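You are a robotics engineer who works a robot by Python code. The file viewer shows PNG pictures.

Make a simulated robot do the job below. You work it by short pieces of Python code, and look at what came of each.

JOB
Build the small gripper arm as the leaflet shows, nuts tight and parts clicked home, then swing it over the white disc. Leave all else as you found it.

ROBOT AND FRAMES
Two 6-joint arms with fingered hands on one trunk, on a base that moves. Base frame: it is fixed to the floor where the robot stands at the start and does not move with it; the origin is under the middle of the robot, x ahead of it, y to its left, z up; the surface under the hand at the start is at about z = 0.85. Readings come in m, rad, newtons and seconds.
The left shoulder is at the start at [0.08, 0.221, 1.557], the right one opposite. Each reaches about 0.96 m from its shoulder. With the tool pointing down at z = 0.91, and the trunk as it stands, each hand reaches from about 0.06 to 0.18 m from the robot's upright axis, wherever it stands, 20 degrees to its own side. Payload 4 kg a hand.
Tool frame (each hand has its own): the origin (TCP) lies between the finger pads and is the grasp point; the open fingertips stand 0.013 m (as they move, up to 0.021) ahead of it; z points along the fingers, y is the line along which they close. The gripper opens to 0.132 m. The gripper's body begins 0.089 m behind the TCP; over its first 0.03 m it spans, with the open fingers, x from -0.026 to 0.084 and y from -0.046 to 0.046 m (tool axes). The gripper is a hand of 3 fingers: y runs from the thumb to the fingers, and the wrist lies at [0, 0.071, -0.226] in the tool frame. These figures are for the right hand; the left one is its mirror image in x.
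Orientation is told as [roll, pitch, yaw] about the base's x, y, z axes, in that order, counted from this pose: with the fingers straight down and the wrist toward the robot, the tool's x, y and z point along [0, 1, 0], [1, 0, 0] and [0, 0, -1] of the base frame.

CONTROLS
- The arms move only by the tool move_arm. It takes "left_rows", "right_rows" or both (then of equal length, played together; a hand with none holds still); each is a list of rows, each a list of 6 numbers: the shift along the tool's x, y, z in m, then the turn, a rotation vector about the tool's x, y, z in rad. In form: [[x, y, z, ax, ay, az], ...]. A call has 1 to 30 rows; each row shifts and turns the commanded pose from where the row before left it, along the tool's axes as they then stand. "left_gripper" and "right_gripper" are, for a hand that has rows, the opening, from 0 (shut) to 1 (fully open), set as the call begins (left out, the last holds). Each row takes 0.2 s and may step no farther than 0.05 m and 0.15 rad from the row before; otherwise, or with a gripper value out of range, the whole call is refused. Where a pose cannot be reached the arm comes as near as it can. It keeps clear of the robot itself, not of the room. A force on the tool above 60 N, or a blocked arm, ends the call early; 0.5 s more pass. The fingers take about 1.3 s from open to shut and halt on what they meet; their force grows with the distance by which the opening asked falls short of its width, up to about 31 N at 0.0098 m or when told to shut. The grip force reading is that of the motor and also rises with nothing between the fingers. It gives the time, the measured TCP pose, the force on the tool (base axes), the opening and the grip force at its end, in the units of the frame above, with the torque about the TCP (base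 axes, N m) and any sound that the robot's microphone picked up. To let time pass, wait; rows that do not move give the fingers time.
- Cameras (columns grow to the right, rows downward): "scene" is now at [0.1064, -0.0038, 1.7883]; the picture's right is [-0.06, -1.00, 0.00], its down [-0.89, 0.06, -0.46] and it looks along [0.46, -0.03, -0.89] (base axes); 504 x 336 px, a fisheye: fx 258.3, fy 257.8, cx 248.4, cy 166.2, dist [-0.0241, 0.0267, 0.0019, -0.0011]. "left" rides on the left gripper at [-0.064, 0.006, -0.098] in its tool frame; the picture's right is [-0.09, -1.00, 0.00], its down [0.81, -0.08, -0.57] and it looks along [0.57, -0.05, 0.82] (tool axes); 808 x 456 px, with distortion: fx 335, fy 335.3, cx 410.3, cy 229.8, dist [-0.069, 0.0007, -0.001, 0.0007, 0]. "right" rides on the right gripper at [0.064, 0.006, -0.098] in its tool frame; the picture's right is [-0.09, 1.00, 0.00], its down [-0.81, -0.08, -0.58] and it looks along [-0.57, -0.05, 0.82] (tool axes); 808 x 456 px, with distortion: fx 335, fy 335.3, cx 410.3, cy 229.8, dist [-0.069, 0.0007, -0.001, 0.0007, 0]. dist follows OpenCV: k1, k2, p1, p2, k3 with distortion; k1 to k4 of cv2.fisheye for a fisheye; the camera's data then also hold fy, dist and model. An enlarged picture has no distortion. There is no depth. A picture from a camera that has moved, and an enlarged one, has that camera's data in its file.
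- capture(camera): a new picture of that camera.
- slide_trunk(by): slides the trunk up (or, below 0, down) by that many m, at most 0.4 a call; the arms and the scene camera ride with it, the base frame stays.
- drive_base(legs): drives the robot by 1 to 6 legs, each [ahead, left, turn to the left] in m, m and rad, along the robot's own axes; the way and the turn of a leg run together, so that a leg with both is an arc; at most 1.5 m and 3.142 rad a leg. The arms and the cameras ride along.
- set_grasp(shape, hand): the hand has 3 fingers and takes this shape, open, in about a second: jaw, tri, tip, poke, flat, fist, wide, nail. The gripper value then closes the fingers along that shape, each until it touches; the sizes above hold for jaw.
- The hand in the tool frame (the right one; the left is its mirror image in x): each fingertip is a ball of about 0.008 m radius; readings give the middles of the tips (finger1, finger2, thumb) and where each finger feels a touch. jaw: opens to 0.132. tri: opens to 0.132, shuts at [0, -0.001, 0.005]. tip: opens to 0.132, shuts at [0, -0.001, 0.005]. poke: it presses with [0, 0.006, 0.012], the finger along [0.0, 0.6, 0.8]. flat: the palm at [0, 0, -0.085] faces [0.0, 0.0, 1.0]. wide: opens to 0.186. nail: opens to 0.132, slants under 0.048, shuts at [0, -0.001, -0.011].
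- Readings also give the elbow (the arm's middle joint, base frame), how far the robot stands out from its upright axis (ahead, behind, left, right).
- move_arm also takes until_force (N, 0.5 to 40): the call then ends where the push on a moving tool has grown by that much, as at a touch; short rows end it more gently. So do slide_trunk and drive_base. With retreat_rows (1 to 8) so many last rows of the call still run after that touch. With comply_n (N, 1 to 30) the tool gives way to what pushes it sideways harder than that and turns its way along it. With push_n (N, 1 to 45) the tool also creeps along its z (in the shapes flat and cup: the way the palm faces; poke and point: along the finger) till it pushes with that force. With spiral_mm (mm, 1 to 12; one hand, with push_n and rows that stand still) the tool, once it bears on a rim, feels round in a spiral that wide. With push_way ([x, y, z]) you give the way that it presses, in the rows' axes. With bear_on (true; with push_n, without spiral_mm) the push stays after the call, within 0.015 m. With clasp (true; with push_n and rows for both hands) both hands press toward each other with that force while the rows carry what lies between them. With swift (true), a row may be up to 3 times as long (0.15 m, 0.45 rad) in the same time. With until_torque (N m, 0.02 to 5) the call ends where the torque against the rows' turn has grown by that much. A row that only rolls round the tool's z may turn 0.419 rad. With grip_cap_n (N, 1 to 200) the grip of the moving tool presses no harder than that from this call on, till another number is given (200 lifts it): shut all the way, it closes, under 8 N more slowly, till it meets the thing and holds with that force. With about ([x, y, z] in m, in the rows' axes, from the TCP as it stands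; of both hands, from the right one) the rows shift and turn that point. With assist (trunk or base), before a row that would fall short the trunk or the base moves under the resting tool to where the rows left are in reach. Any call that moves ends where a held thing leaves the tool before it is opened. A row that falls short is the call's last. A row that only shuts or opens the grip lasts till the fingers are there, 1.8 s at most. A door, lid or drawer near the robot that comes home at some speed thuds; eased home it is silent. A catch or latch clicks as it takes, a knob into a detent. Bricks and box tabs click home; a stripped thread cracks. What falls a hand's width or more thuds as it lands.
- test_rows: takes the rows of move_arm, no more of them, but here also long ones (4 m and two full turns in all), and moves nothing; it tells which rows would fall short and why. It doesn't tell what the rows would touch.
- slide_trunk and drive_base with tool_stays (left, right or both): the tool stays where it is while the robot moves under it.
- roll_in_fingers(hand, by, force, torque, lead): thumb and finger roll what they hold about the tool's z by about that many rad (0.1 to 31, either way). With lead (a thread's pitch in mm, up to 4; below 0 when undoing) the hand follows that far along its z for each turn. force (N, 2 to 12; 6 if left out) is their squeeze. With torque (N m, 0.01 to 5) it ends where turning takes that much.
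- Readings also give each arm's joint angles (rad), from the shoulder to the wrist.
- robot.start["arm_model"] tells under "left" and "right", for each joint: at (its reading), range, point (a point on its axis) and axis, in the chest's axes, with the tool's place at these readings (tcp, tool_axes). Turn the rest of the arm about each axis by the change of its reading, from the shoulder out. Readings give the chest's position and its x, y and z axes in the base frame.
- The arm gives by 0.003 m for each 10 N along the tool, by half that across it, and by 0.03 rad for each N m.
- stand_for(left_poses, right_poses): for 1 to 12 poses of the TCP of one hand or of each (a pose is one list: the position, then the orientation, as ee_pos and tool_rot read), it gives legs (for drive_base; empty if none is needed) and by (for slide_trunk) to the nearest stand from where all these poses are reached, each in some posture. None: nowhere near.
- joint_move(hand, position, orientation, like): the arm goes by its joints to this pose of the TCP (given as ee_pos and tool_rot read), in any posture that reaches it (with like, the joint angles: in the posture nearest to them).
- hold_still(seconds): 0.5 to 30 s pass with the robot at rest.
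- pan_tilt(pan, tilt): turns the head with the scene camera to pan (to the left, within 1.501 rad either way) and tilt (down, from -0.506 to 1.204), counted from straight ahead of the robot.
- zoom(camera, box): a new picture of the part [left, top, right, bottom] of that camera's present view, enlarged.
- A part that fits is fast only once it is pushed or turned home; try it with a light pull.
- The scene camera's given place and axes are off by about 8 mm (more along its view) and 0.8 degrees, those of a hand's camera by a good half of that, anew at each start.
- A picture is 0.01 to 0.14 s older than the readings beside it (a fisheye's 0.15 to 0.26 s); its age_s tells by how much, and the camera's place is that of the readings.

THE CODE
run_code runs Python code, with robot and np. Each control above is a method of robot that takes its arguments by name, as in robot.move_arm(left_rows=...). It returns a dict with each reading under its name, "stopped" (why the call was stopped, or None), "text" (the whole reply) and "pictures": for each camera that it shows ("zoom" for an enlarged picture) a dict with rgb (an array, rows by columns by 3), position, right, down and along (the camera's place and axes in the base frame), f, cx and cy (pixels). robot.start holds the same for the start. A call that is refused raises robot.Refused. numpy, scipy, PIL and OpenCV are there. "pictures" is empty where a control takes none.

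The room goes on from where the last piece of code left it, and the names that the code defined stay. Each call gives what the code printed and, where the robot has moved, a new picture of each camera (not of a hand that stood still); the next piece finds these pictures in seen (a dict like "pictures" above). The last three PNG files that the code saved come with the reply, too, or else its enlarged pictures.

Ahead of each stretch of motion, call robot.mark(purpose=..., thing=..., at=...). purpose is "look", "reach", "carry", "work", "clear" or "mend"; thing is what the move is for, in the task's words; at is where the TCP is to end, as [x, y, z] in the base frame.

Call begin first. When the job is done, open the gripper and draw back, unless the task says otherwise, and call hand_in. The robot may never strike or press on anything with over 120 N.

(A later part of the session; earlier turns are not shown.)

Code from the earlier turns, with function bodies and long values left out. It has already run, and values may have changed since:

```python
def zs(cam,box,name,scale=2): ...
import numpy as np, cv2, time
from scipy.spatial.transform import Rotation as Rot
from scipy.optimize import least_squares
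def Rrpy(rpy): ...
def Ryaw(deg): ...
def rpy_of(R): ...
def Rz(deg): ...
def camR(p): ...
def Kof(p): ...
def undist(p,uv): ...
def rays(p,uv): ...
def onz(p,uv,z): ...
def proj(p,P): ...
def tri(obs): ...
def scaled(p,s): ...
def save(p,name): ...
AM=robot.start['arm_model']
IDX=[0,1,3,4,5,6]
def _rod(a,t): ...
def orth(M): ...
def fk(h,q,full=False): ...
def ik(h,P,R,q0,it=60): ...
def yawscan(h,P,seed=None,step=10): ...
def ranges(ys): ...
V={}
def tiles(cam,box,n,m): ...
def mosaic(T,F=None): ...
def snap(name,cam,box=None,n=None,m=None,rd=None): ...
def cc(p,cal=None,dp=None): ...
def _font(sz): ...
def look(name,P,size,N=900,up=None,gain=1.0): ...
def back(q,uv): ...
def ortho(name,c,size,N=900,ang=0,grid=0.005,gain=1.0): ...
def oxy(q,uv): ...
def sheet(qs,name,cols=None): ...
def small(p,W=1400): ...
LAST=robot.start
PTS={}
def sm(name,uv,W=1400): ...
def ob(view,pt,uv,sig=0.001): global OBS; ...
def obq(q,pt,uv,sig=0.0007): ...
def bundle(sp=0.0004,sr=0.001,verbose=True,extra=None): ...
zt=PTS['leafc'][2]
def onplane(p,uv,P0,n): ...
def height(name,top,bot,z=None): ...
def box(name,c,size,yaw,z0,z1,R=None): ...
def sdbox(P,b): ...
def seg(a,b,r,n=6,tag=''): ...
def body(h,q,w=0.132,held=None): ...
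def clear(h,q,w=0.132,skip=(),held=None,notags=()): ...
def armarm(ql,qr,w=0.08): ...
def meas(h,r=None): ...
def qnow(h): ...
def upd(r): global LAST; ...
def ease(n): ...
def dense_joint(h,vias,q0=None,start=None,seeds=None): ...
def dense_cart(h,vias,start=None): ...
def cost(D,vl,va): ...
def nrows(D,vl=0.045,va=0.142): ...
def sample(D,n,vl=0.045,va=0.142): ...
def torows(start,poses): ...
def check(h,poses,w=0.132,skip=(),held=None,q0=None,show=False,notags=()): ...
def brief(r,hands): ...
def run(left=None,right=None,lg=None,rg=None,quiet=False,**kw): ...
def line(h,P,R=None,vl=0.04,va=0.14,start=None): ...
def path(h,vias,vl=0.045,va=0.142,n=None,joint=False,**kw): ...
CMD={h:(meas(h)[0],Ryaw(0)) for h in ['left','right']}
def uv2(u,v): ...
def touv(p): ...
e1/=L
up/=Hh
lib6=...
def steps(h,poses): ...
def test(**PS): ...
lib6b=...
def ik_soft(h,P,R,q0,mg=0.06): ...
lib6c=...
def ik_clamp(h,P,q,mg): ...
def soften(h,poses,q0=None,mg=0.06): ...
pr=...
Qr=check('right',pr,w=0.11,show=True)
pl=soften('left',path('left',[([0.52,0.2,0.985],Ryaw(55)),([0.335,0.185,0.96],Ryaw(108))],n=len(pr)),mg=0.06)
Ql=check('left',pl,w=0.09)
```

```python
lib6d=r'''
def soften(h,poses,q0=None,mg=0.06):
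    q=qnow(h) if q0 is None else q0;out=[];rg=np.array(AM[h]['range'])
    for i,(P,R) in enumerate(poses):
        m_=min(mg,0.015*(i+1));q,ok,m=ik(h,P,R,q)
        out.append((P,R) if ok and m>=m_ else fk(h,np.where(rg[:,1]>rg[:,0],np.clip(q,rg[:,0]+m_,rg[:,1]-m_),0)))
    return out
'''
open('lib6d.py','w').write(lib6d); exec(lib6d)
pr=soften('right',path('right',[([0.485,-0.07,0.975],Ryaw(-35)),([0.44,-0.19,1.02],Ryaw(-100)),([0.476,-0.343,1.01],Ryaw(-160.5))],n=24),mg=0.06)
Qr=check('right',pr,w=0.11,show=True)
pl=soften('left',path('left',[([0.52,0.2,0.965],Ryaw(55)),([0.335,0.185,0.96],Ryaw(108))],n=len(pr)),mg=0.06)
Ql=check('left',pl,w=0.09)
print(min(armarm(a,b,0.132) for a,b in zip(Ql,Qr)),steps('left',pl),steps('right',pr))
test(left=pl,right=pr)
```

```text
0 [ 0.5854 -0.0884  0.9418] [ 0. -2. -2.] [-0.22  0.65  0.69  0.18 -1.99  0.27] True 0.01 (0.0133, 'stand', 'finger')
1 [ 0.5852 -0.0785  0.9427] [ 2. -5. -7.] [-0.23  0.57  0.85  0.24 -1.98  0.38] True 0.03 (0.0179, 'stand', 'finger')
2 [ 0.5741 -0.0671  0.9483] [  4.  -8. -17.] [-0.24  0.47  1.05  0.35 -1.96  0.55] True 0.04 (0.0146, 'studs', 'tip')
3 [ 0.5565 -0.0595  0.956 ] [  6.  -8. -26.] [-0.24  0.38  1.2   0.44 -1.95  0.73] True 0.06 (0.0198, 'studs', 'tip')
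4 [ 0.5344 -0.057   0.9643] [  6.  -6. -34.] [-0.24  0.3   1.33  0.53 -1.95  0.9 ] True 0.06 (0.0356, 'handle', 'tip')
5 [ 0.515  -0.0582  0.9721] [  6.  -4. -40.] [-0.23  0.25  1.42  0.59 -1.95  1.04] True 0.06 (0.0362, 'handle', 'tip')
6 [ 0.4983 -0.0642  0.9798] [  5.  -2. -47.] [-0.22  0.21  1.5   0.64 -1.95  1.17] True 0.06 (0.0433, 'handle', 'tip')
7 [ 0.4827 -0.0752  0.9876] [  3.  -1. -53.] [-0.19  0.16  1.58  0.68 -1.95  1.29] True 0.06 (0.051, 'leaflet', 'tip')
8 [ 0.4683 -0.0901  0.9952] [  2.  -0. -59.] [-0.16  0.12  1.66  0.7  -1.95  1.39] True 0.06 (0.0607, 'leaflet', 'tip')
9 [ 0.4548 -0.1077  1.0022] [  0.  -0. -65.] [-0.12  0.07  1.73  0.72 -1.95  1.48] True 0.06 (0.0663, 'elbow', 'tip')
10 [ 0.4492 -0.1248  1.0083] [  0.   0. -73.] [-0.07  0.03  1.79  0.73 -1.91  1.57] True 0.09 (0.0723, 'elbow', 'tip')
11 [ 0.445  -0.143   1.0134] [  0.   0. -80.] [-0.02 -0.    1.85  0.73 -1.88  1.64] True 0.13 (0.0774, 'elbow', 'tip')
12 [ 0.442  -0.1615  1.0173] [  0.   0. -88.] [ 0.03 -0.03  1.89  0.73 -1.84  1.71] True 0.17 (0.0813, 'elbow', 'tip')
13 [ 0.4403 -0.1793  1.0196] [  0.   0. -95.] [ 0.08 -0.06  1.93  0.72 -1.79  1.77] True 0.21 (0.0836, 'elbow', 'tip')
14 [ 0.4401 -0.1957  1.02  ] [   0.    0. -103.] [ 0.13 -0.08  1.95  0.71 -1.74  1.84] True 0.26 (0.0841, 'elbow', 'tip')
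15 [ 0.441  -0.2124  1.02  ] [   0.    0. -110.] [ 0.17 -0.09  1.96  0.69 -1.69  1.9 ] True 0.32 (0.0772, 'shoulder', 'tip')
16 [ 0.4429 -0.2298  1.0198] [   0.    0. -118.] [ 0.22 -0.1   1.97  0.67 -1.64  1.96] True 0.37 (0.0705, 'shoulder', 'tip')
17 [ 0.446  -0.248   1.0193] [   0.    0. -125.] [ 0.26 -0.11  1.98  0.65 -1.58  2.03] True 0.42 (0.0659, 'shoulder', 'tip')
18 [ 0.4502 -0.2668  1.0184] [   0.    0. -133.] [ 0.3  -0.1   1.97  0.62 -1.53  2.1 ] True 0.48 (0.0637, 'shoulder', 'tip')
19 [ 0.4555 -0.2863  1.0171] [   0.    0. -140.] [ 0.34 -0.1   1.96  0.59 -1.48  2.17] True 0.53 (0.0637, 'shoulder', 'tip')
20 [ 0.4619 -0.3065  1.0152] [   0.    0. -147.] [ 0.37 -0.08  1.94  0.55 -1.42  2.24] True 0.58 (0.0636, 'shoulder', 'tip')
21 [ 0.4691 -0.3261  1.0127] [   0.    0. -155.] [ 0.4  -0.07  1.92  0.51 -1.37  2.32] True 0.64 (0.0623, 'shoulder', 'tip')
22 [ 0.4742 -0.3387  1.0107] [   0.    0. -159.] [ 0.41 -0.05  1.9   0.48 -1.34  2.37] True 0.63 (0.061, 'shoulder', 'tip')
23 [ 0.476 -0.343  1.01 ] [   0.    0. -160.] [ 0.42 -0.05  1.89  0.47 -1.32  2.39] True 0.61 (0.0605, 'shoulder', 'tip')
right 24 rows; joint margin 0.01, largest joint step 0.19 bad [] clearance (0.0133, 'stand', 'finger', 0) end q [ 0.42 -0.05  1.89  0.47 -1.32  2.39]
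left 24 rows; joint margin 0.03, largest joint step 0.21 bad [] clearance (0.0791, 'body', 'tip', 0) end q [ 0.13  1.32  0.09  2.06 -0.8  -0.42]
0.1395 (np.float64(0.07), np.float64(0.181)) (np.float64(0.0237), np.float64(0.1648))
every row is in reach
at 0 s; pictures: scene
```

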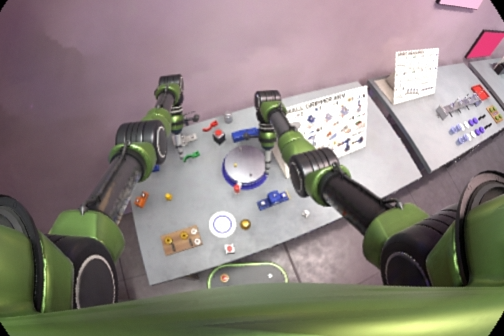

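```python
lib7=r'''
def ik(h,P,R,q0,it=60):
    q=np.array(q0,float); rg=np.array(AM[h]['range'])
    for k in range(it):
        p,r,ax,pt=fk(h,q,True)
        e=np.r_[P-p,0.3*Rot.from_matrix(R@r.T).as_rotvec()]
        if np.linalg.norm(e)<2e-5: break
        J=np.r_[np.cross(ax,p-pt).T,0.3*ax.T]
        dq=np.linalg.solve(J.T@J+1e-5*np.eye(6),J.T@e); n=np.abs(dq).max()
        if n>0.3: dq*=0.3/n
        q[IDX]+=dq; q[3]=max(q[3],0.33)
    ok=np.linalg.norm(e)<2e-3
    marg=np.minimum(q-rg[:,0],rg[:,1]-q)[IDX].min()
    return q,ok,marg
def dsoft(h,D,q0=None,mg=0.06):
    q=qnow(h) if q0 is None else q0;out=[];rg=np.array(AM[h]['range']);m0=None
    for i,(P,R) in enumerate(D[::3]+[D[-1]]):
        q,ok,m=ik(h,P,R,q)
        if m0 is None:m0=m
        m_=min(mg,m0+0.004*i)
        out.append((P,R) if ok and m>=m_ else fk(h,np.where(rg[:,1]>rg[:,0],np.clip(q,rg[:,0]+m_,rg[:,1]-m_),0)))
    return out
def plan(VI,vl=0.045,va=0.14,mg=0.06,soft=True):
    D={h:dense_cart(h,v) for h,v in VI.items()}
    if soft:D={h:dsoft(h,d,mg=mg) for h,d in D.items()}
    n=max(nrows(d,vl,va) for d in D.values());return {h:sample(d,n,vl,va) for h,d in D.items()}
def verify(PS,w={},skip=(),held={},show=False,notags=()):
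    Q={h:check(h,p,w.get(h,LAST[h+'_width']),skip,held.get(h),show=show,notags=notags) for h,p in PS.items()};n=len(list(Q.values())[0])
    print('arm to arm',min(armarm(a,b) for a,b in zip(Q.get('left',[qnow('left')]*n),Q.get('right',[qnow('right')]*n))),[steps(h,p) for h,p in PS.items()])
    if n<=30:test(**PS)
    else:print(robot.test_rows(**{h+'_rows':torows(CMD[h],p[1::2]) for h,p in PS.items()})['text'].split('fingertips at')[0])
'''
open('lib7.py','w').write(lib7); exec(lib7)
PS=plan({'right':[([0.485,-0.07,0.975],Ryaw(-35)),([0.44,-0.19,1.02],Ryaw(-100)),([0.476,-0.343,1.01],Ryaw(-160.5))],
         'left':[([0.52,0.2,0.965],Ryaw(55)),([0.335,0.185,0.96],Ryaw(108))]})
verify(PS,w={'right':0.11,'left':0.09})
```

```text
right 23 rows; joint margin 0.01, largest joint step 0.17 bad [] clearance (0.0128, 'stand', 'finger', 0) end q [ 0.42 -0.05  1.89  0.47 -1.32  2.39]
left 23 rows; joint margin 0.06, largest joint step 0.14 bad [] clearance (0.069, 'body', 'tip', 6) end q [ 0.13 -0.39  2.04  0.69 -1.51  1.76]
arm to arm 0.128 [(np.float64(0.0281), np.float64(0.1398)), (np.float64(0.0362), np.float64(0.1002))]
every row is in reach
at 0 s; pictures: scene
```

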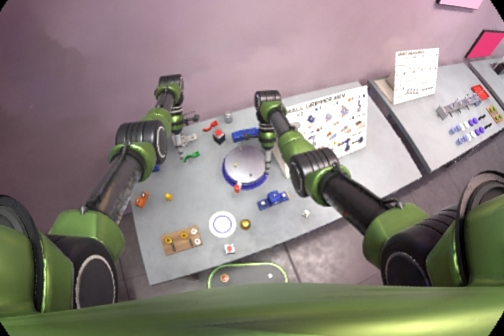

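```python
robot.mark(purpose='reach',thing='blue shoulder part (step 2); left hand toward the washers',at=[0.476,-0.343,1.01])
r=run(left=PS['left'],right=PS['right'],lg=0.6,rg=0.72)
print(r['text'])
```

```text
t=6.0 stopped: None {"left joints allow a turn about the tool's z of": [0.698, -1.047], "right joints allow a turn about the tool's z of": [0.524, -1.047]}
  left [0.3304 0.1847 0.9612] [  0.06   0.   107.95] err mm [-4.6 -0.3  1.2] F [0.4, 0.7, 0.2] M [0.02, 0.04, 0.0] w 0.0793 grip 0.1 q [ 0.14 -0.4   2.06  0.69 -1.52  1.75] chest z 1.557
  right [ 0.4754 -0.3438  1.0123] [  -0.17   -0.11 -160.66] err mm [-0.6 -0.8  2.3] F [0.3, 0.2, 1.0] M [0.02, -0.02, 0.0] w 0.0945 grip 0.0 q [ 0.42 -0.05  1.9   0.47 -1.33  2.4 ] chest z 1.557
clock: 6.0
left_ee_pos: [0.3304, 0.1847, 0.9612]
left_tool_rot: [0.001, 0.0, 1.884]
left_ft_force: [0.4, 0.7, 0.2]
left_moment: [0.02, 0.04, 0.0]
left_width: 0.0793
left_finger_force: 0.1
left_shape: jaw
left_fingertips: [[-0.0115, 0.047, 0.0048], [0.012, 0.0471, 0.0052], [0.0003, -0.0482, 0.0043]]
left_joint angles: [0.14, -0.405, 0.0, 2.056, 0.688, -1.522, 1.754]
left_elbow: [-0.0306, 0.2019, 1.1962]
right_ee_pos: [0.4754, -0.3438, 1.0123]
right_tool_rot: [-0.003, -0.002, -2.804]
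right_ft_force: [0.3, 0.2, 1.0]
right_moment: [0.02, -0.02, 0.0]
right_width: 0.0945
right_finger_force: 0.0
right_shape: jaw
right_fingertips: [[0.0122, 0.0544, 0.0048], [-0.0117, 0.0549, 0.0049], [0.0007, -0.0582, 0.004]]
right_joint angles: [0.419, -0.049, 0.0, 1.899, 0.469, -1.332, 2.396]
right_elbow: [0.0978, -0.2289, 1.1789]
left joints allow a turn about the tool's z of: [0.698, -1.047]
right joints allow a turn about the tool's z of: [0.524, -1.047]
trunk travel left (down, up): [-0.809, 0.031]
robot x, y, heading: [-0.0059, -0.002, -0.002]
stands out: [0.551, 0.29, 0.313, 0.433]
chest position: [0.0017, -0.0004, 1.557]
chest axes: [[1.0, 0.0, -0.0011], [0.0, 1.0, 0.0003], [0.0011, -0.0003, 1.0]]
head pan, tilt: [-0.063, 1.091]
at 6 s; pictures: scene, right, left
```

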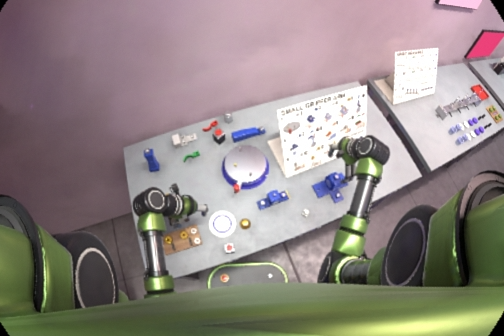

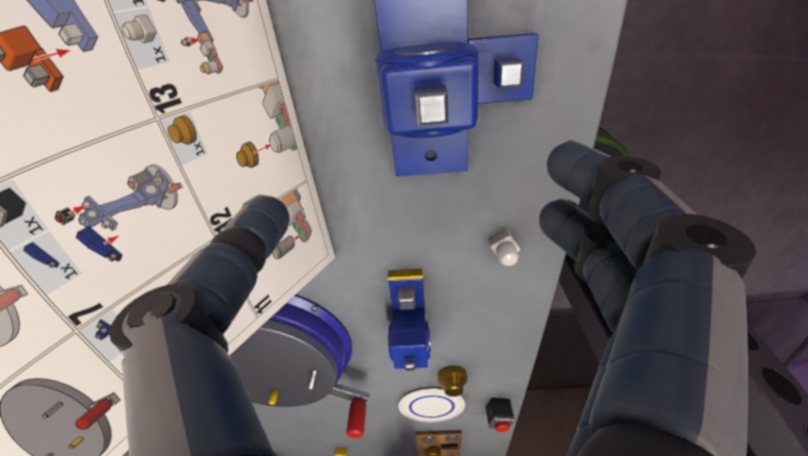

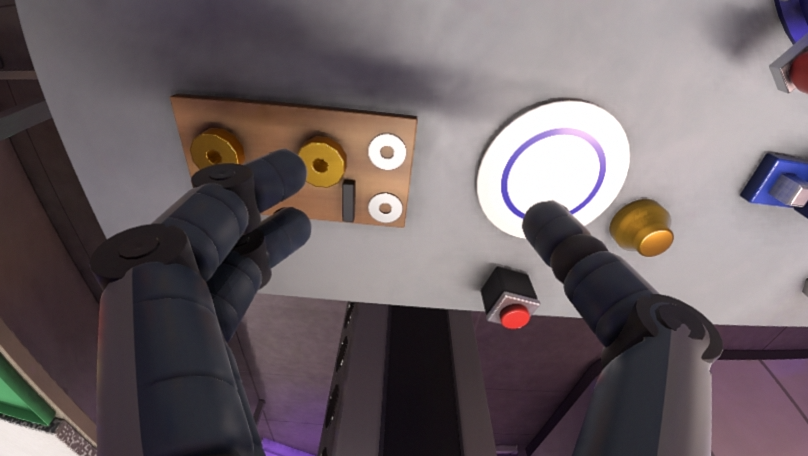

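```python
snap('s1','scene',box=[120,85,375,265],n=5,m=3); snap('r1','right'); snap('l1','left')
save(small(V['s1'],1600),'a.png'); save(small(V['r1']),'b.png'); save(small(V['l1']),'c.png')
for k in ['s1','r1','l1']: print(k,V[k]['position'],V[k]['f'])
print(r['pictures'].keys())
```

```text
s1 [ 0.1017 -0.005   1.7886] 1880.2
r1 [ 0.4917 -0.4048  1.1084] 1240.4
l1 [0.3905 0.2112 1.06  ] 1240.4
dict_keys([])
at 6 s; pictures: a.png, b.png, c.png
```

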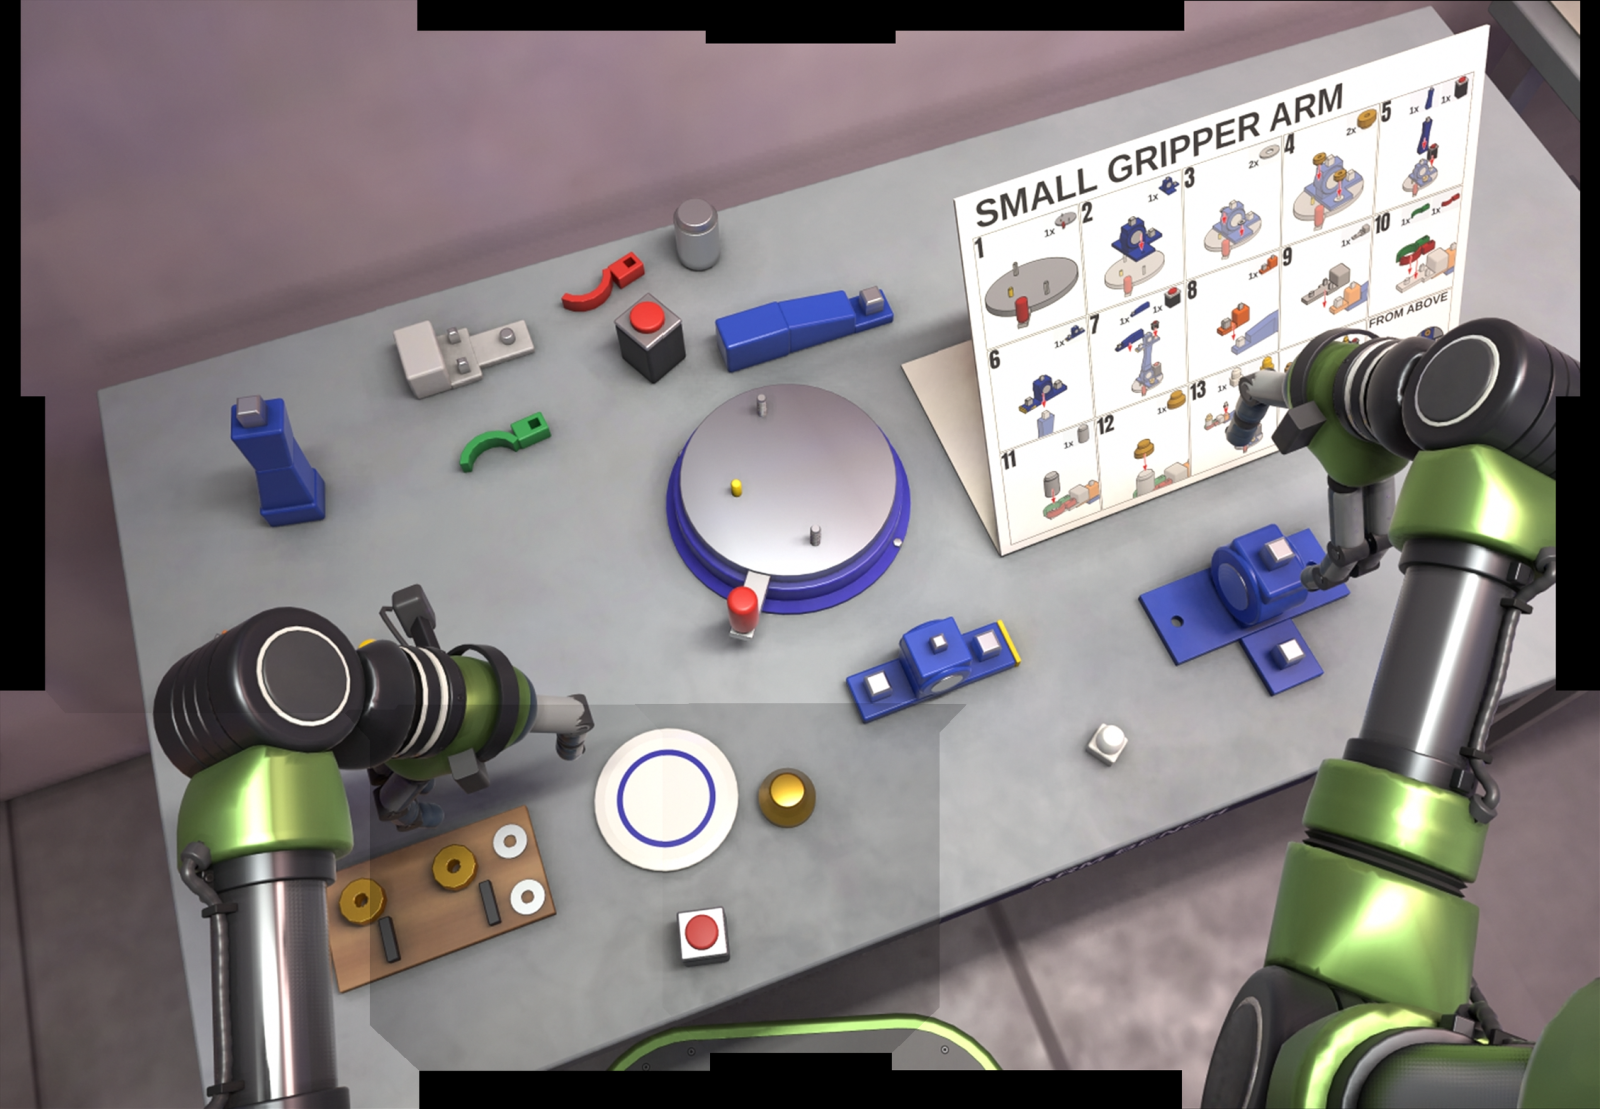

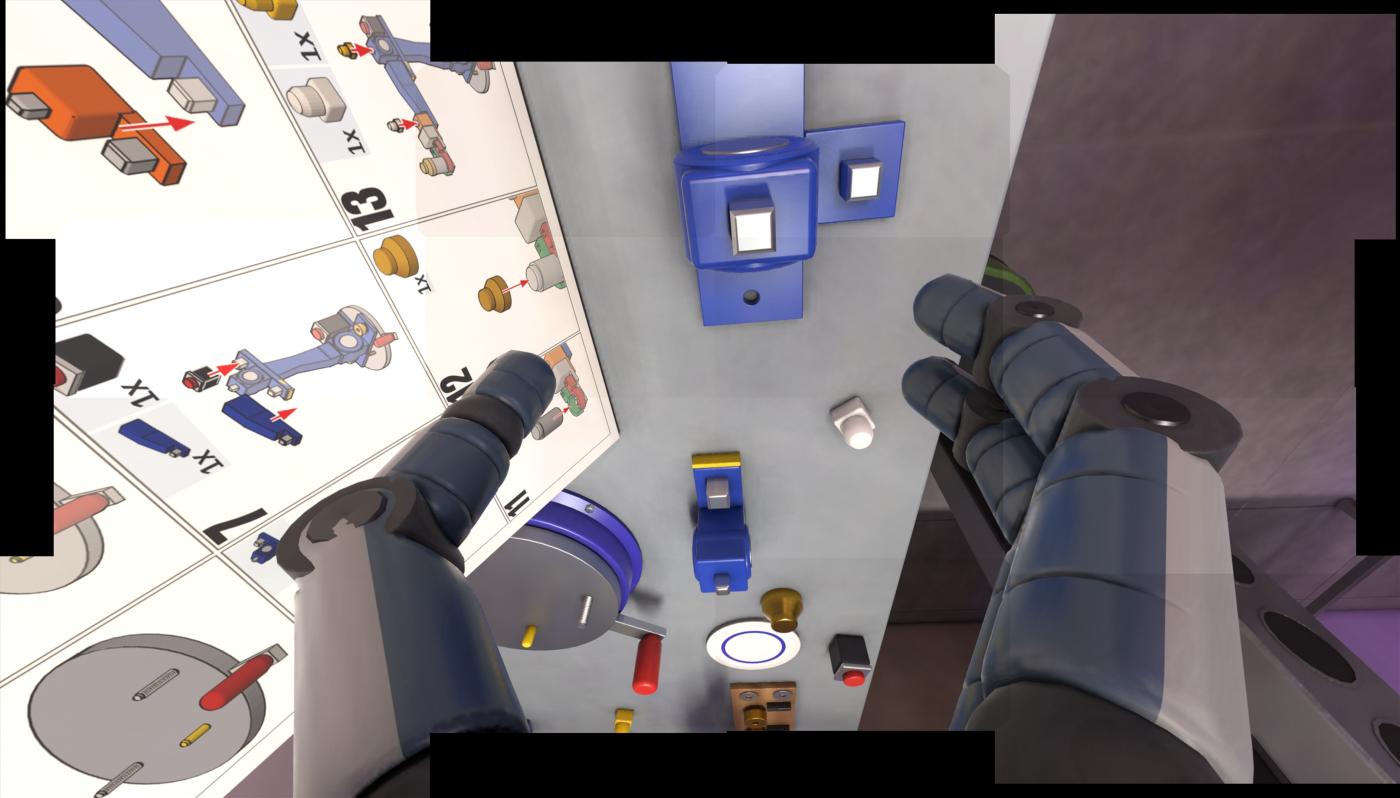

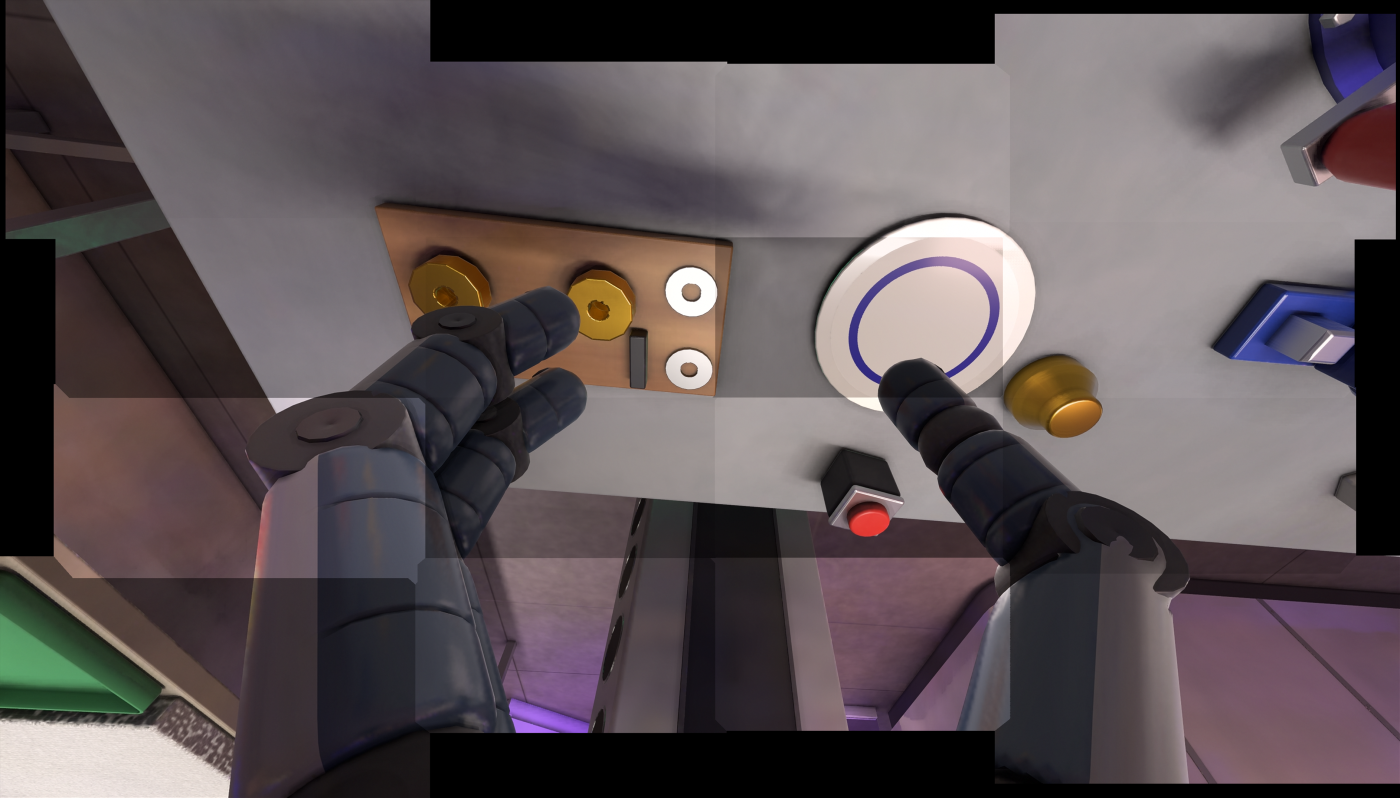

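```python
src=np.float32([sm('s1',u,1600) for u in [(955,198),(1489,25),(1451,388),(1002,555)]])
# the lower right corner is hidden: take it from the first view
s0c=cc('s0');P=onz(s0c,sm('s0',(1249,334)),zt);src[2]=proj(cc('s1'),P)
W,H=2000,1420
Hm=cv2.getPerspectiveTransform(src,np.float32([[0,0],[W,0],[W,H],[0,H]]))
im=cv2.warpPerspective(V['s1']['rgb'],Hm,(W,H),flags=cv2.INTER_CUBIC);save(im,'a.png')
def lp(u,v): # point on the leaflet, u along, v up (m)
    return np.array([0.516,-0.1735,zt])+e1*u+up*v
def planeview(name,c,ex,ey,w,h,N=1400):
    p=cc(name);s=w/N;M=int(h/s);A=np.c_[ex*s,-ey*s,c-ex*w/2+ey*h/2-p['position']]
    return cv2.warpPerspective(p['rgb'],Kof(p)@camR(p).T@A,(N,M),flags=cv2.INTER_CUBIC|cv2.WARP_INVERSE_MAP)
save(planeview('r1',lp(0.14,0.095),e1,up,0.28,0.19,1700),'b.png')
```

```text
at 6 s; pictures: a.png, b.png
```

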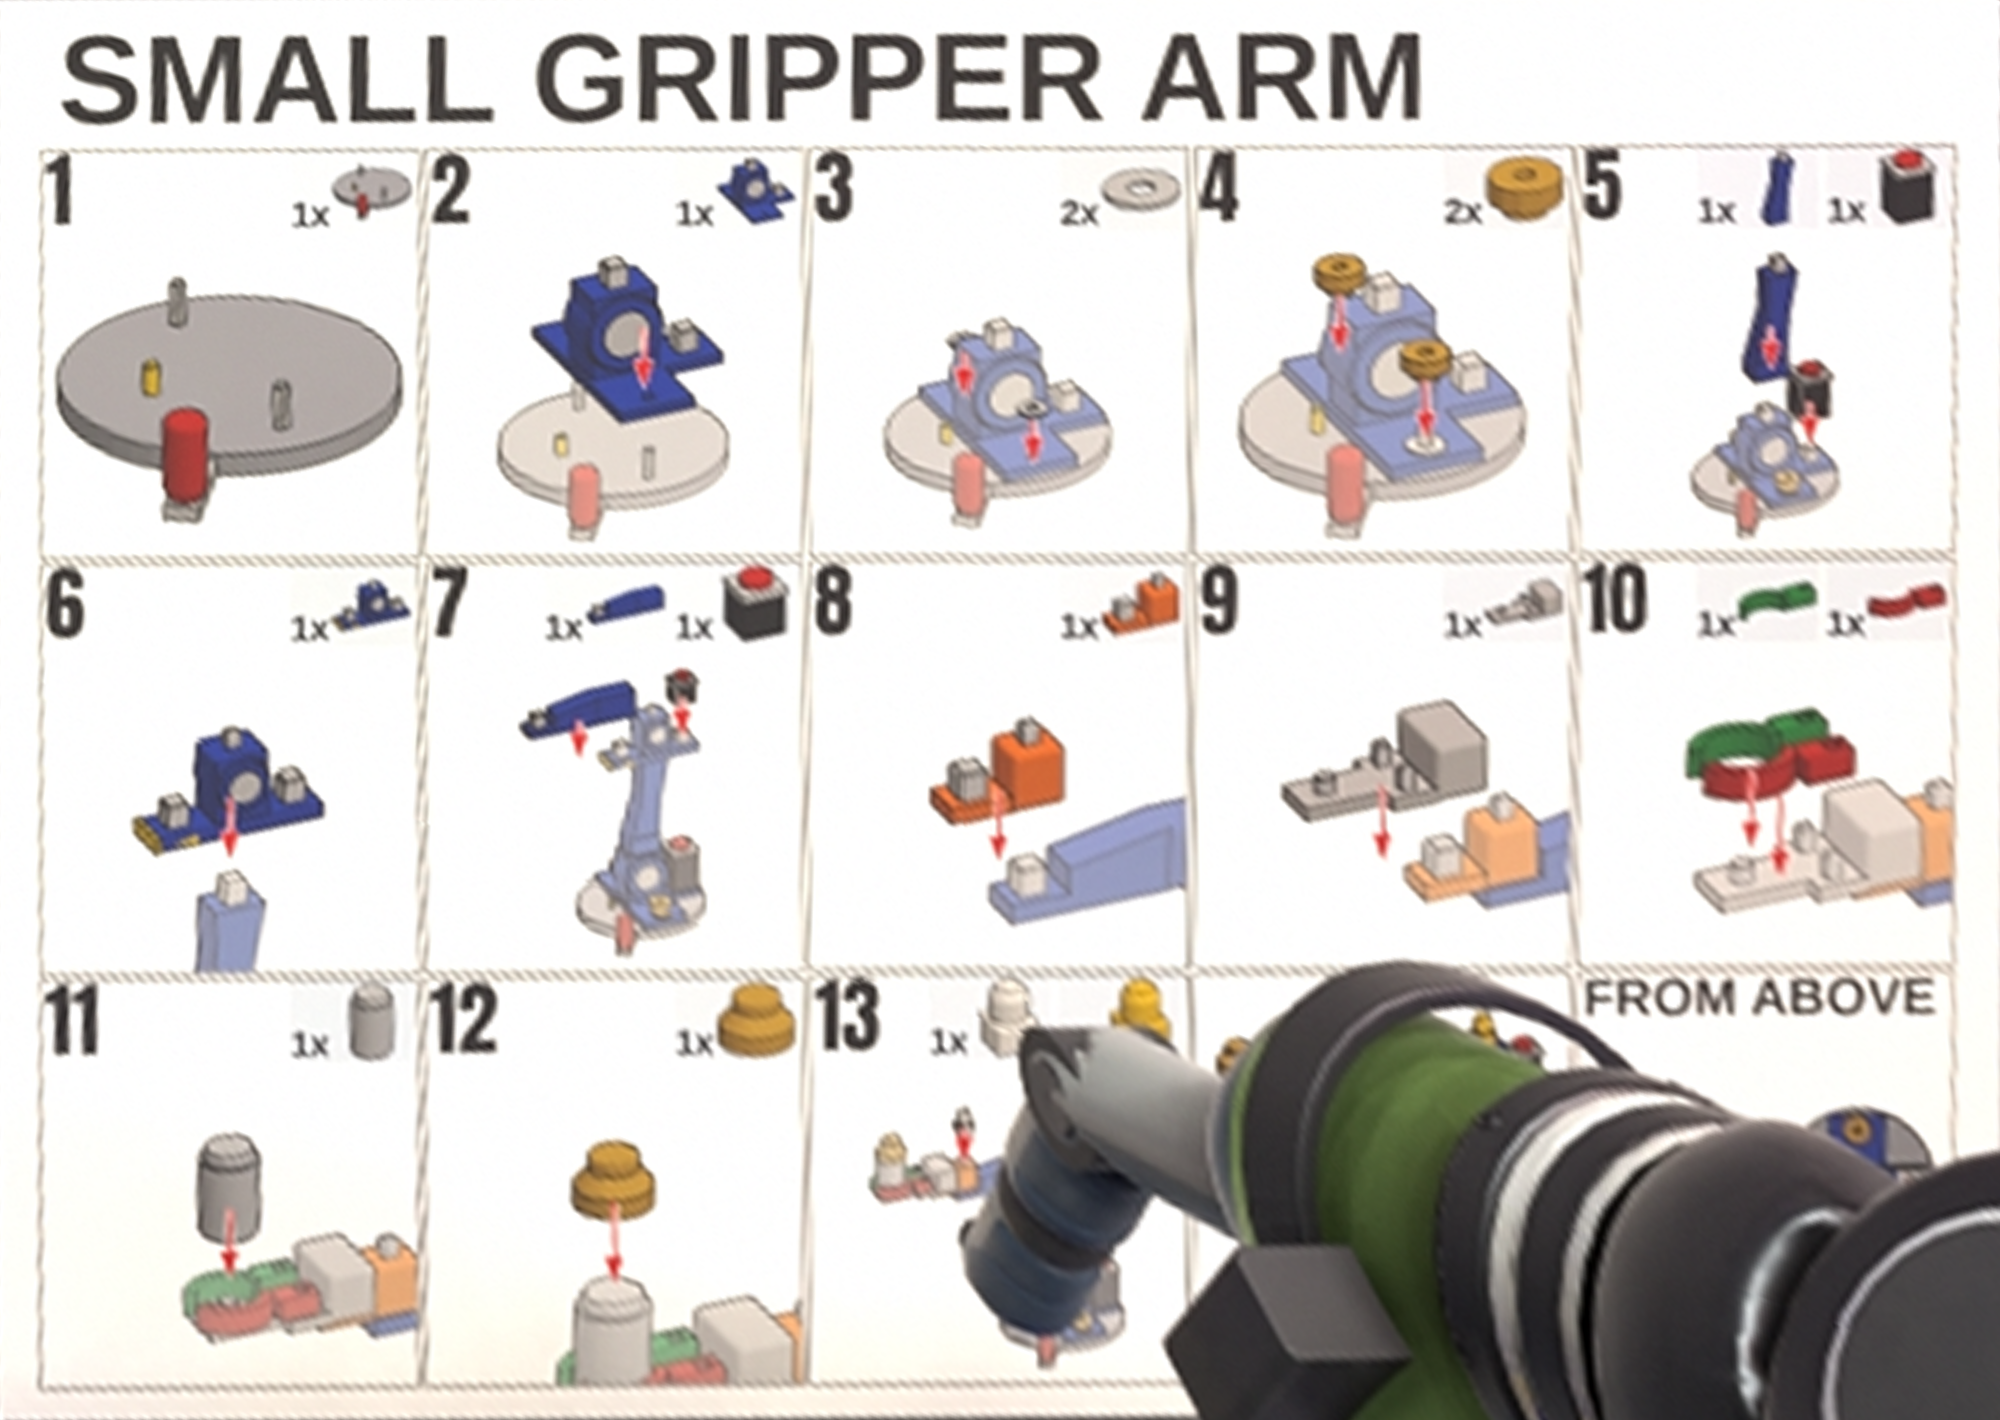

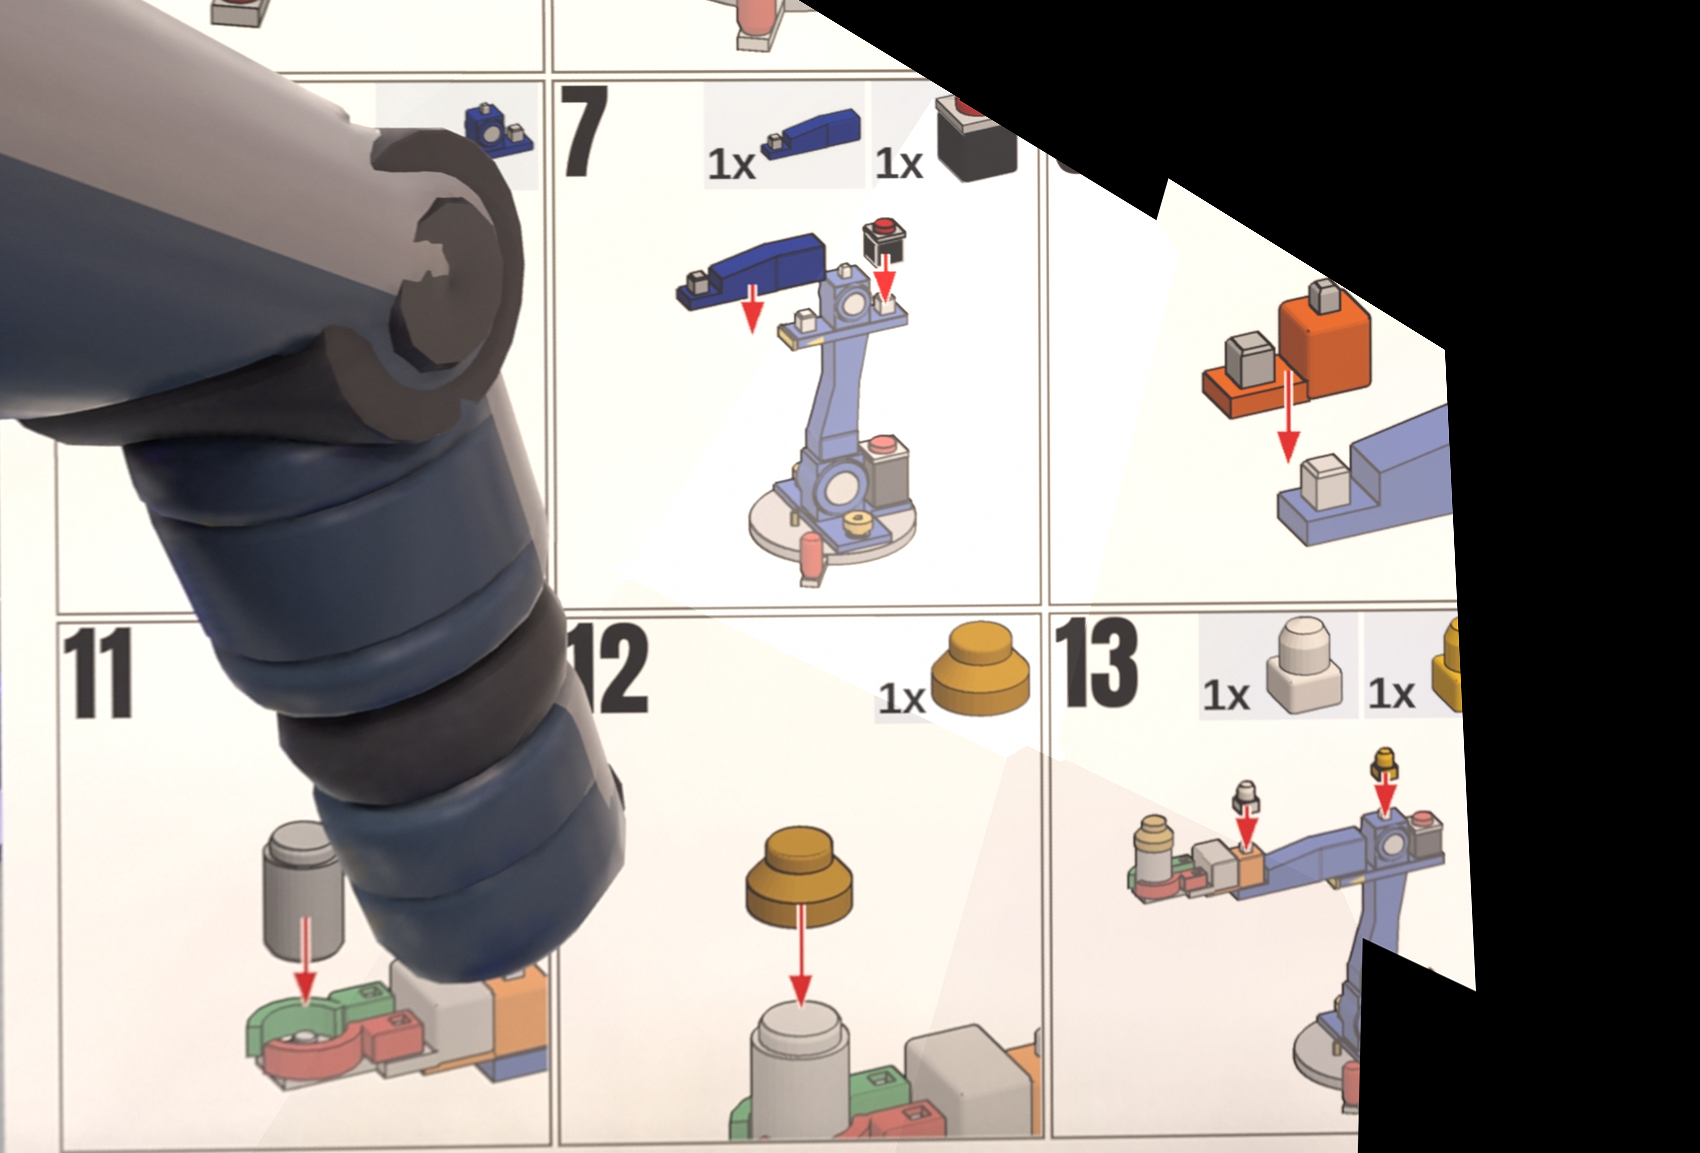

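```python
lib8=r'''
from scipy.ndimage import map_coordinates
def _grad(im,s):
    g=cv2.GaussianBlur(np.sqrt(im.astype(np.float32)/255),(0,0),s)
    return cv2.Sobel(g,cv2.CV_32F,1,0)/8,cv2.Sobel(g,cv2.CV_32F,0,1)/8
def _samp(G,x,y): return cv2.remap(G,x.astype(np.float32),y.astype(np.float32),cv2.INTER_LINEAR,borderMode=cv2.BORDER_CONSTANT)
def _edge(GX,GY,x,y,nx,ny):
    a=_samp(GX,x,y)*nx[...,None]+_samp(GY,x,y)*ny[...,None];return np.linalg.norm(a,axis=-1)
def fitc(view,c,r,d=0.003,dr=0.12,arc=None,N=400,add=None,sig=0.0005,gain=1.0):
    """circle on a level plane: returns the rectified view with 'c' (3D on that plane) and 'r'"""
    size=2*(r*1.3+d);q=ortho(view,c,size,N,grid=0,gain=gain);s=size/N;h=(N-1)/2
    p=cc(view);px=np.linalg.norm(np.asarray(c)-p['position'])/p['f']/s;GX,GY=_grad(q['raw'],max(1,px*0.8))
    th=np.radians(np.linspace(0,360,90,endpoint=False) if arc is None else np.concatenate([np.linspace(a,b,max(5,int((b-a)/4))) for a,b in np.reshape(arc,(-1,2))]))
    nx,ny=-np.sin(th),-np.cos(th);g=np.arange(-d,d+1e-9,max(d/14,s))/s;ox,oy=[a.ravel() for a in np.meshgrid(g,g)];best=(0,)
    for rr in r/s*np.linspace(1-dr,1+dr,9):
        sc=np.sqrt(_edge(GX,GY,h+ox[:,None]+rr*nx,h+oy[:,None]+rr*ny,np.broadcast_to(nx,(len(ox),len(nx))),np.broadcast_to(ny,(len(ox),len(nx))))).mean(1);i=sc.argmax()
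        if sc[i]>best[0]:best=(sc[i],h+ox[i],h+oy[i],rr)
    x=np.array(best[1:])
    for wd in(max(5,2*px),max(3,1.2*px)):
        t=np.linspace(-wd,wd,41);X=x[0]+(x[2]+t)*nx[:,None];Y=x[1]+(x[2]+t)*ny[:,None]
        E=_edge(GX,GY,X,Y,np.broadcast_to(nx[:,None],X.shape),np.broadcast_to(ny[:,None],X.shape));k=E.argmax(1);I=np.arange(len(k));ex,ey=X[I,k],Y[I,k];w=np.minimum(1,E[I,k]/np.median(E[I,k]))
        x=least_squares(lambda x:w*(np.hypot(ex-x[0],ey-x[1])-x[2]),x,loss='cauchy',f_scale=1).x
    im=q['raw'].copy()
    for a,b in zip(x[0]+x[2]*nx,x[1]+x[2]*ny):cv2.circle(im,(int(round(a)),int(round(b))),1,(0,255,0),-1)
    cv2.drawMarker(im,(int(round(x[0])),int(round(x[1]))),(0,255,0),cv2.MARKER_CROSS,10)
    q.update(c=oxy(q,x[:2]),r=x[2]*s,uv=x[:2]);cv2.putText(im,'%s %s r%.2f'%(view,add or '',q['r']*1000),(3,16),0,0.55,(0,200,255),2);q['rgb']=im
    if add:obq(q,add,x[:2],sig)
    return q
def fitr(view,c,a,b,yaw,d=0.003,dy=4,ds=0.1,sides=(0,1,2,3),N=400,add=None,sig=0.0005,fix=False,gain=1.0,frac=0.8):
    """rectangle on a level plane, a along yaw; sides 0:+a 1:+b 2:-a 3:-b"""
    size=max(a,b)*1.35+2*d;q=ortho(view,c,size,N,ang=yaw,grid=0,gain=gain);s=size/N;h=(N-1)/2
    p=cc(view);px=np.linalg.norm(np.asarray(c)-p['position'])/p['f']/s;GX,GY=_grad(q['raw'],max(1,px*0.8));u=np.linspace(-frac,frac,24);one=np.ones_like(u)
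    U=np.vstack([np.c_[[one,u,-one,u][k],[u,one,u,-one][k],[one,0*u,-one,0*u][k],[0*u,one,0*u,-one][k]] for k in sides])
    def geo(x):
        cs,sn=np.cos(x[2]),np.sin(x[2]);A,B=U[:,0]*x[3],U[:,1]*x[4]
        return x[0]-(A*sn+B*cs),x[1]-(A*cs-B*sn),-(U[:,2]*sn+U[:,3]*cs),-(U[:,2]*cs-U[:,3]*sn)
    g=np.arange(-d,d+1e-9,max(d/14,s))/s;ox,oy=[k.ravel() for k in np.meshgrid(g,g)];best=(0,)
    for t in np.radians(np.linspace(-dy,dy,7)):
        for k in([1] if fix else np.linspace(1-ds,1+ds,7)):
            X,Y,nx,ny=geo([h,h,t,a/2/s*k,b/2/s*k]);sh=(len(ox),len(nx))
            sc=np.sqrt(_edge(GX,GY,X+ox[:,None],Y+oy[:,None],np.broadcast_to(nx,sh),np.broadcast_to(ny,sh))).mean(1);i=sc.argmax()
            if sc[i]>best[0]:best=(sc[i],h+ox[i],h+oy[i],t,a/2/s*k,b/2/s*k)
    x=np.array(best[1:]);x00=x.copy()
    for wd in(max(4,2*px),max(2.5,1.2*px)):
        t=np.linspace(-wd,wd,41);X,Y,nx,ny=geo(x);X=X[:,None]+t*nx[:,None];Y=Y[:,None]+t*ny[:,None]
        E=_edge(GX,GY,X,Y,np.broadcast_to(nx[:,None],X.shape),np.broadcast_to(ny[:,None],X.shape));k=E.argmax(1);I=np.arange(len(k));ex,ey=X[I,k],Y[I,k];w=np.minimum(1,E[I,k]/np.median(E[I,k]))
        def f(x):
            X,Y,nx,ny=geo(x);return np.r_[w*((ex-X)*nx+(ey-Y)*ny),(x[3:]-x00[3:])*(30 if fix else 0.02)]
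        x=least_squares(f,x,loss='cauchy',f_scale=1).x
    im=q['raw'].copy();X,Y,_,_=geo(x)
    for i,j in zip(X,Y):cv2.circle(im,(int(round(i)),int(round(j))),1,(0,255,0),-1)
    cv2.drawMarker(im,(int(round(x[0])),int(round(x[1]))),(0,255,0),cv2.MARKER_CROSS,10)
    q.update(c=oxy(q,x[:2]),yaw=yaw+np.degrees(x[2]),a=2*x[3]*s,b=2*x[4]*s,uv=x[:2])
    cv2.putText(im,'%s %s %.1fx%.1f %.1fdeg'%(view,add or '',q['a']*1000,q['b']*1000,q['yaw']),(3,16),0,0.55,(0,200,255),2);q['rgb']=im
    if add:obq(q,add,x[:2],sig)
    return q
def pick(view,pt,uv,W=1400,sig=0.004): ob(view,pt,sm(view,uv,W),sig)
'''
open('lib8.py','w').write(lib8); exec(lib8)
for n,a,b,c in [('w1',(510,841),(691,292),None),('w2',(527,897),(689,369),(782,695)),('nut2',(453,866),(598,310),None),('motB',(701,931),(868,520),(854,680)),('lid',(787,790),(1075,416),(784,627)),('disc',(666,798),(927,318),(753,646)),
   ('epeg1',(877,683),(1325,345),None),('epeg0',(939,641),None,(722,590)),('shole',(1177,621),None,(751,297)),('speg0',(1279,548),None,(753,231)),('speg1',(1290,649),None,(864,181)),('leafc',(1002,555),None,(620,436)),('stud2',(815,530),None,(583,625)),('epeg2',(988,641),None,(717,498))]:
    pick('s1',n,a,1600,0.0015)
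    if b: pick('l1',n,b)
    if c: pick('r1',n,c)
pick('r0','shole',(561,586));pick('r0','speg1',(536,662))
for n,a in [('ghole',(533,423)),('rpeg',(507,335)),('nut1',(361,902))]: pick('s1',n,a,1600,0.0015)
for n,a in [('w1',(436,727)),('w2',(451,775)),('motB',(601,805)),('disc',(571,690))]: pick('s0',n,a,1400,0.0015)
pick('l1','nut1',(445,296))
PRI={}
EX=lambda X:[(X['colb'][2]-X['leafc'][2])/0.001]
bundle(extra=EX);
```

```text
scene [ -7.   -5.3  -3.   -3.2   1.6 -14. ] +- [4.5 4.2 3.2 4.3 4.3 4.4]
left [ 0.2 -0.5 -1.5 -2.1 -2.3  2.1] +- [4.7 4.1 3.5 1.8 2.  2.7]
right [ 1.1 -2.2  0.6 -1.8  2.   1. ] +- [3.6 3.8 3.8 1.3 2.  2.7]
l0 [-0.1 -0.   0.   0.  -0.1 -0. ] {'ghole': 0.35, 'rpeg': 0.49, 'opeg': 0.91, 'nut1': 2.08, 'colb': 0.46}
l1 [-0.   0.1 -0.  -0.  -0.  -0. ] {'w1': 0.25, 'w2': 0.23, 'nut2': 0.04, 'motB': 0.65, 'lid': 0.14, 'disc': 1.79, 'epeg1': 0.59, 'nut1': 0.23}
r0 [0.  0.  0.3 0.  0.  0. ] {'epeg1': 0.16, 'epeg0': 0.08, 'stud2': 0.13, 'leafc': 0.63, 'shole': 0.25, 'speg1': 3.68}
r1 [-0.  -0.  -0.3  0.   0.  -0. ] {'w2': 1.35, 'motB': 0.78, 'lid': 0.44, 'disc': 2.45, 'epeg0': 0.64, 'shole': 0.24, 'speg0': 0.07, 'speg1': 0.65, 'leafc': 0.9, 'stud2': 0.82, 'epeg2': 0.09}
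s0 [-0.1  0.2 -0.  -0.  -0.  -0. ] {'ghole': 1.65, 'rpeg': 0.82, 'opeg': 1.07, 'nut1': 0.65, 'colb': 0.9, 'epeg1': 0.05, 'epeg0': 0.5, 'stud2': 0.19, 'leafc': 0.47, 'w1': 0.34, 'w2': 0.36, 'motB': 0.52, 'disc': 1.56}
s1 [ 0.2 -0.1  0.1  0.   0.   0. ] {'w1': 0.43, 'w2': 0.17, 'nut2': 0.12, 'motB': 0.59, 'lid': 0.28, 'disc': 1.47, 'epeg1': 0.49, 'epeg0': 0.46, 'shole': 0.42, 'speg0': 0.31, 'speg1': 1.42, 'leafc': 0.58, 'stud2': 0.57, 'epeg2': 0.11, 'ghole': 0.59, 'rpeg': 0.97, 'nut1': 0.37}
ghole [0.6446 0.1887 0.8676] [1.6 1.7 5.4]
rpeg [0.7301 0.2137 0.87  ] [ 4.9  3.1 10. ]
opeg [0.4635 0.4087 0.8761] [1.8 3.  4.2]
nut1 [0.2742 0.2914 0.8729] [2.  1.8 3.7]
colb [0.5764 0.3534 0.8528] [1.6 2.5 3.6]
epeg1 [ 0.4063 -0.0701  0.8762] [1.2 1.  3.3]
epeg0 [ 0.4205 -0.1128  0.9201] [1.1 1.  3.2]
stud2 [ 0.5145 -0.0319  0.9138] [0.9 1.  3.3]
leafc [ 0.5137 -0.1777  0.8526] [0.9 1.  3.5]
w1 [0.3118 0.1951 0.8605] [1.6 1.4 4. ]
w2 [0.2732 0.1815 0.8593] [1.7 1.4 3.7]
nut2 [0.2941 0.2301 0.8743] [1.9 1.6 4.2]
motB [0.2387 0.0611 0.8883] [1.7 1.4 3.4]
lid [ 0.3325 -0.0003  0.8761] [1.4 1.5 3.4]
disc [0.3393 0.0854 0.8519] [1.4 1.3 3.6]
shole [ 0.4502 -0.3031  0.8543] [1.1 1.2 3.5]
speg0 [ 0.4703 -0.3596  0.9355] [1.1 1.2 4.1]
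speg1 [ 0.416  -0.3776  0.8685] [1.4 1.5 3.7]
epeg2 [ 0.435  -0.1545  0.8741] [1.3 1.5 3.7]
at 6 s; pictures: none, as the robot has not moved
```

```python
Q=[]
for v in ['s1','l1']:
    Q.append(fitc(v,PTS['w1'],0.012,add='w1',N=300)); Q.append(fitc(v,PTS['w2'],0.012,add='w2',N=300))
    Q.append(fitc(v,PTS['motB'],0.0105,add='motB',N=300)); Q.append(fitc(v,PTS['lid'],0.011,add='lid',N=300)); Q.append(fitc(v,PTS['disc'],0.0345,dr=0.03,add='disc',N=300))
    Q.append(fitc(v,PTS['nut2'],0.0145,add='nut2',N=300))
for v in ['r1']:
    Q.append(fitc(v,PTS['w2'],0.012,N=300,d=0.005));Q.append(fitc(v,PTS['motB'],0.0105,N=300,d=0.004)); Q.append(fitc(v,PTS['lid'],0.011,N=300)); Q.append(fitc(v,PTS['disc'],0.0345,dr=0.03,d=0.005,add='disc',N=300))
    Q.append(fitc(v,PTS['shole'],0.0043,add='shole',N=300));Q.append(fitc('r0',PTS['shole'],0.0043,add='shole',N=300))
Q.append(fitc('s1',PTS['shole'],0.0043,add='shole',N=300))
for v in ['s0','s1','l0']: Q.append(fitc(v,PTS['rpeg'],0.0045,N=300))
for v in ['s1','r0']: Q.append(fitc(v,PTS['stud2'],0.003,N=300))
sheet(Q,'a.png',6)
Q=[]
for v in ['s1','r0','r1']:
    Q.append(fitr(v,PTS['epeg1'],0.012,0.012,18,N=300));Q.append(fitr(v,PTS['epeg0'],0.007,0.007,18,N=300));Q.append(fitr(v,PTS['epeg2'],0.012,0.012,18,N=300))
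    Q.append(fitr(v,PTS['speg0'],0.012,0.012,18,N=300));Q.append(fitr(v,PTS['speg1'],0.012,0.012,18,N=300))
Q.append(fitr('l1',PTS['epeg1'],0.012,0.012,18,N=300))
for v in ['s1','l0']:Q.append(fitr(v,PTS['ghole'],0.009,0.009,18,N=300))
for v in ['s0','l0']:Q.append(fitr(v,PTS['opeg'],0.012,0.012,-35,N=300))
sheet(Q,'b.png',5)
```

```text
Traceback (most recent call last):
  File "code22", line 17, in <module>
    Q.append(fitr(v,PTS['speg0'],0.012,0.012,18,N=300));Q.append(fitr(v,PTS['speg1'],0.012,0.012,18,N=300))
             ~~~~^^^^^^^^^^^^^^^^^^^^^^^^^^^^^^^^^^^^^
IndexError: index 2 is out of bounds for axis 0 with size 0
at 6 s; pictures: a.png
```

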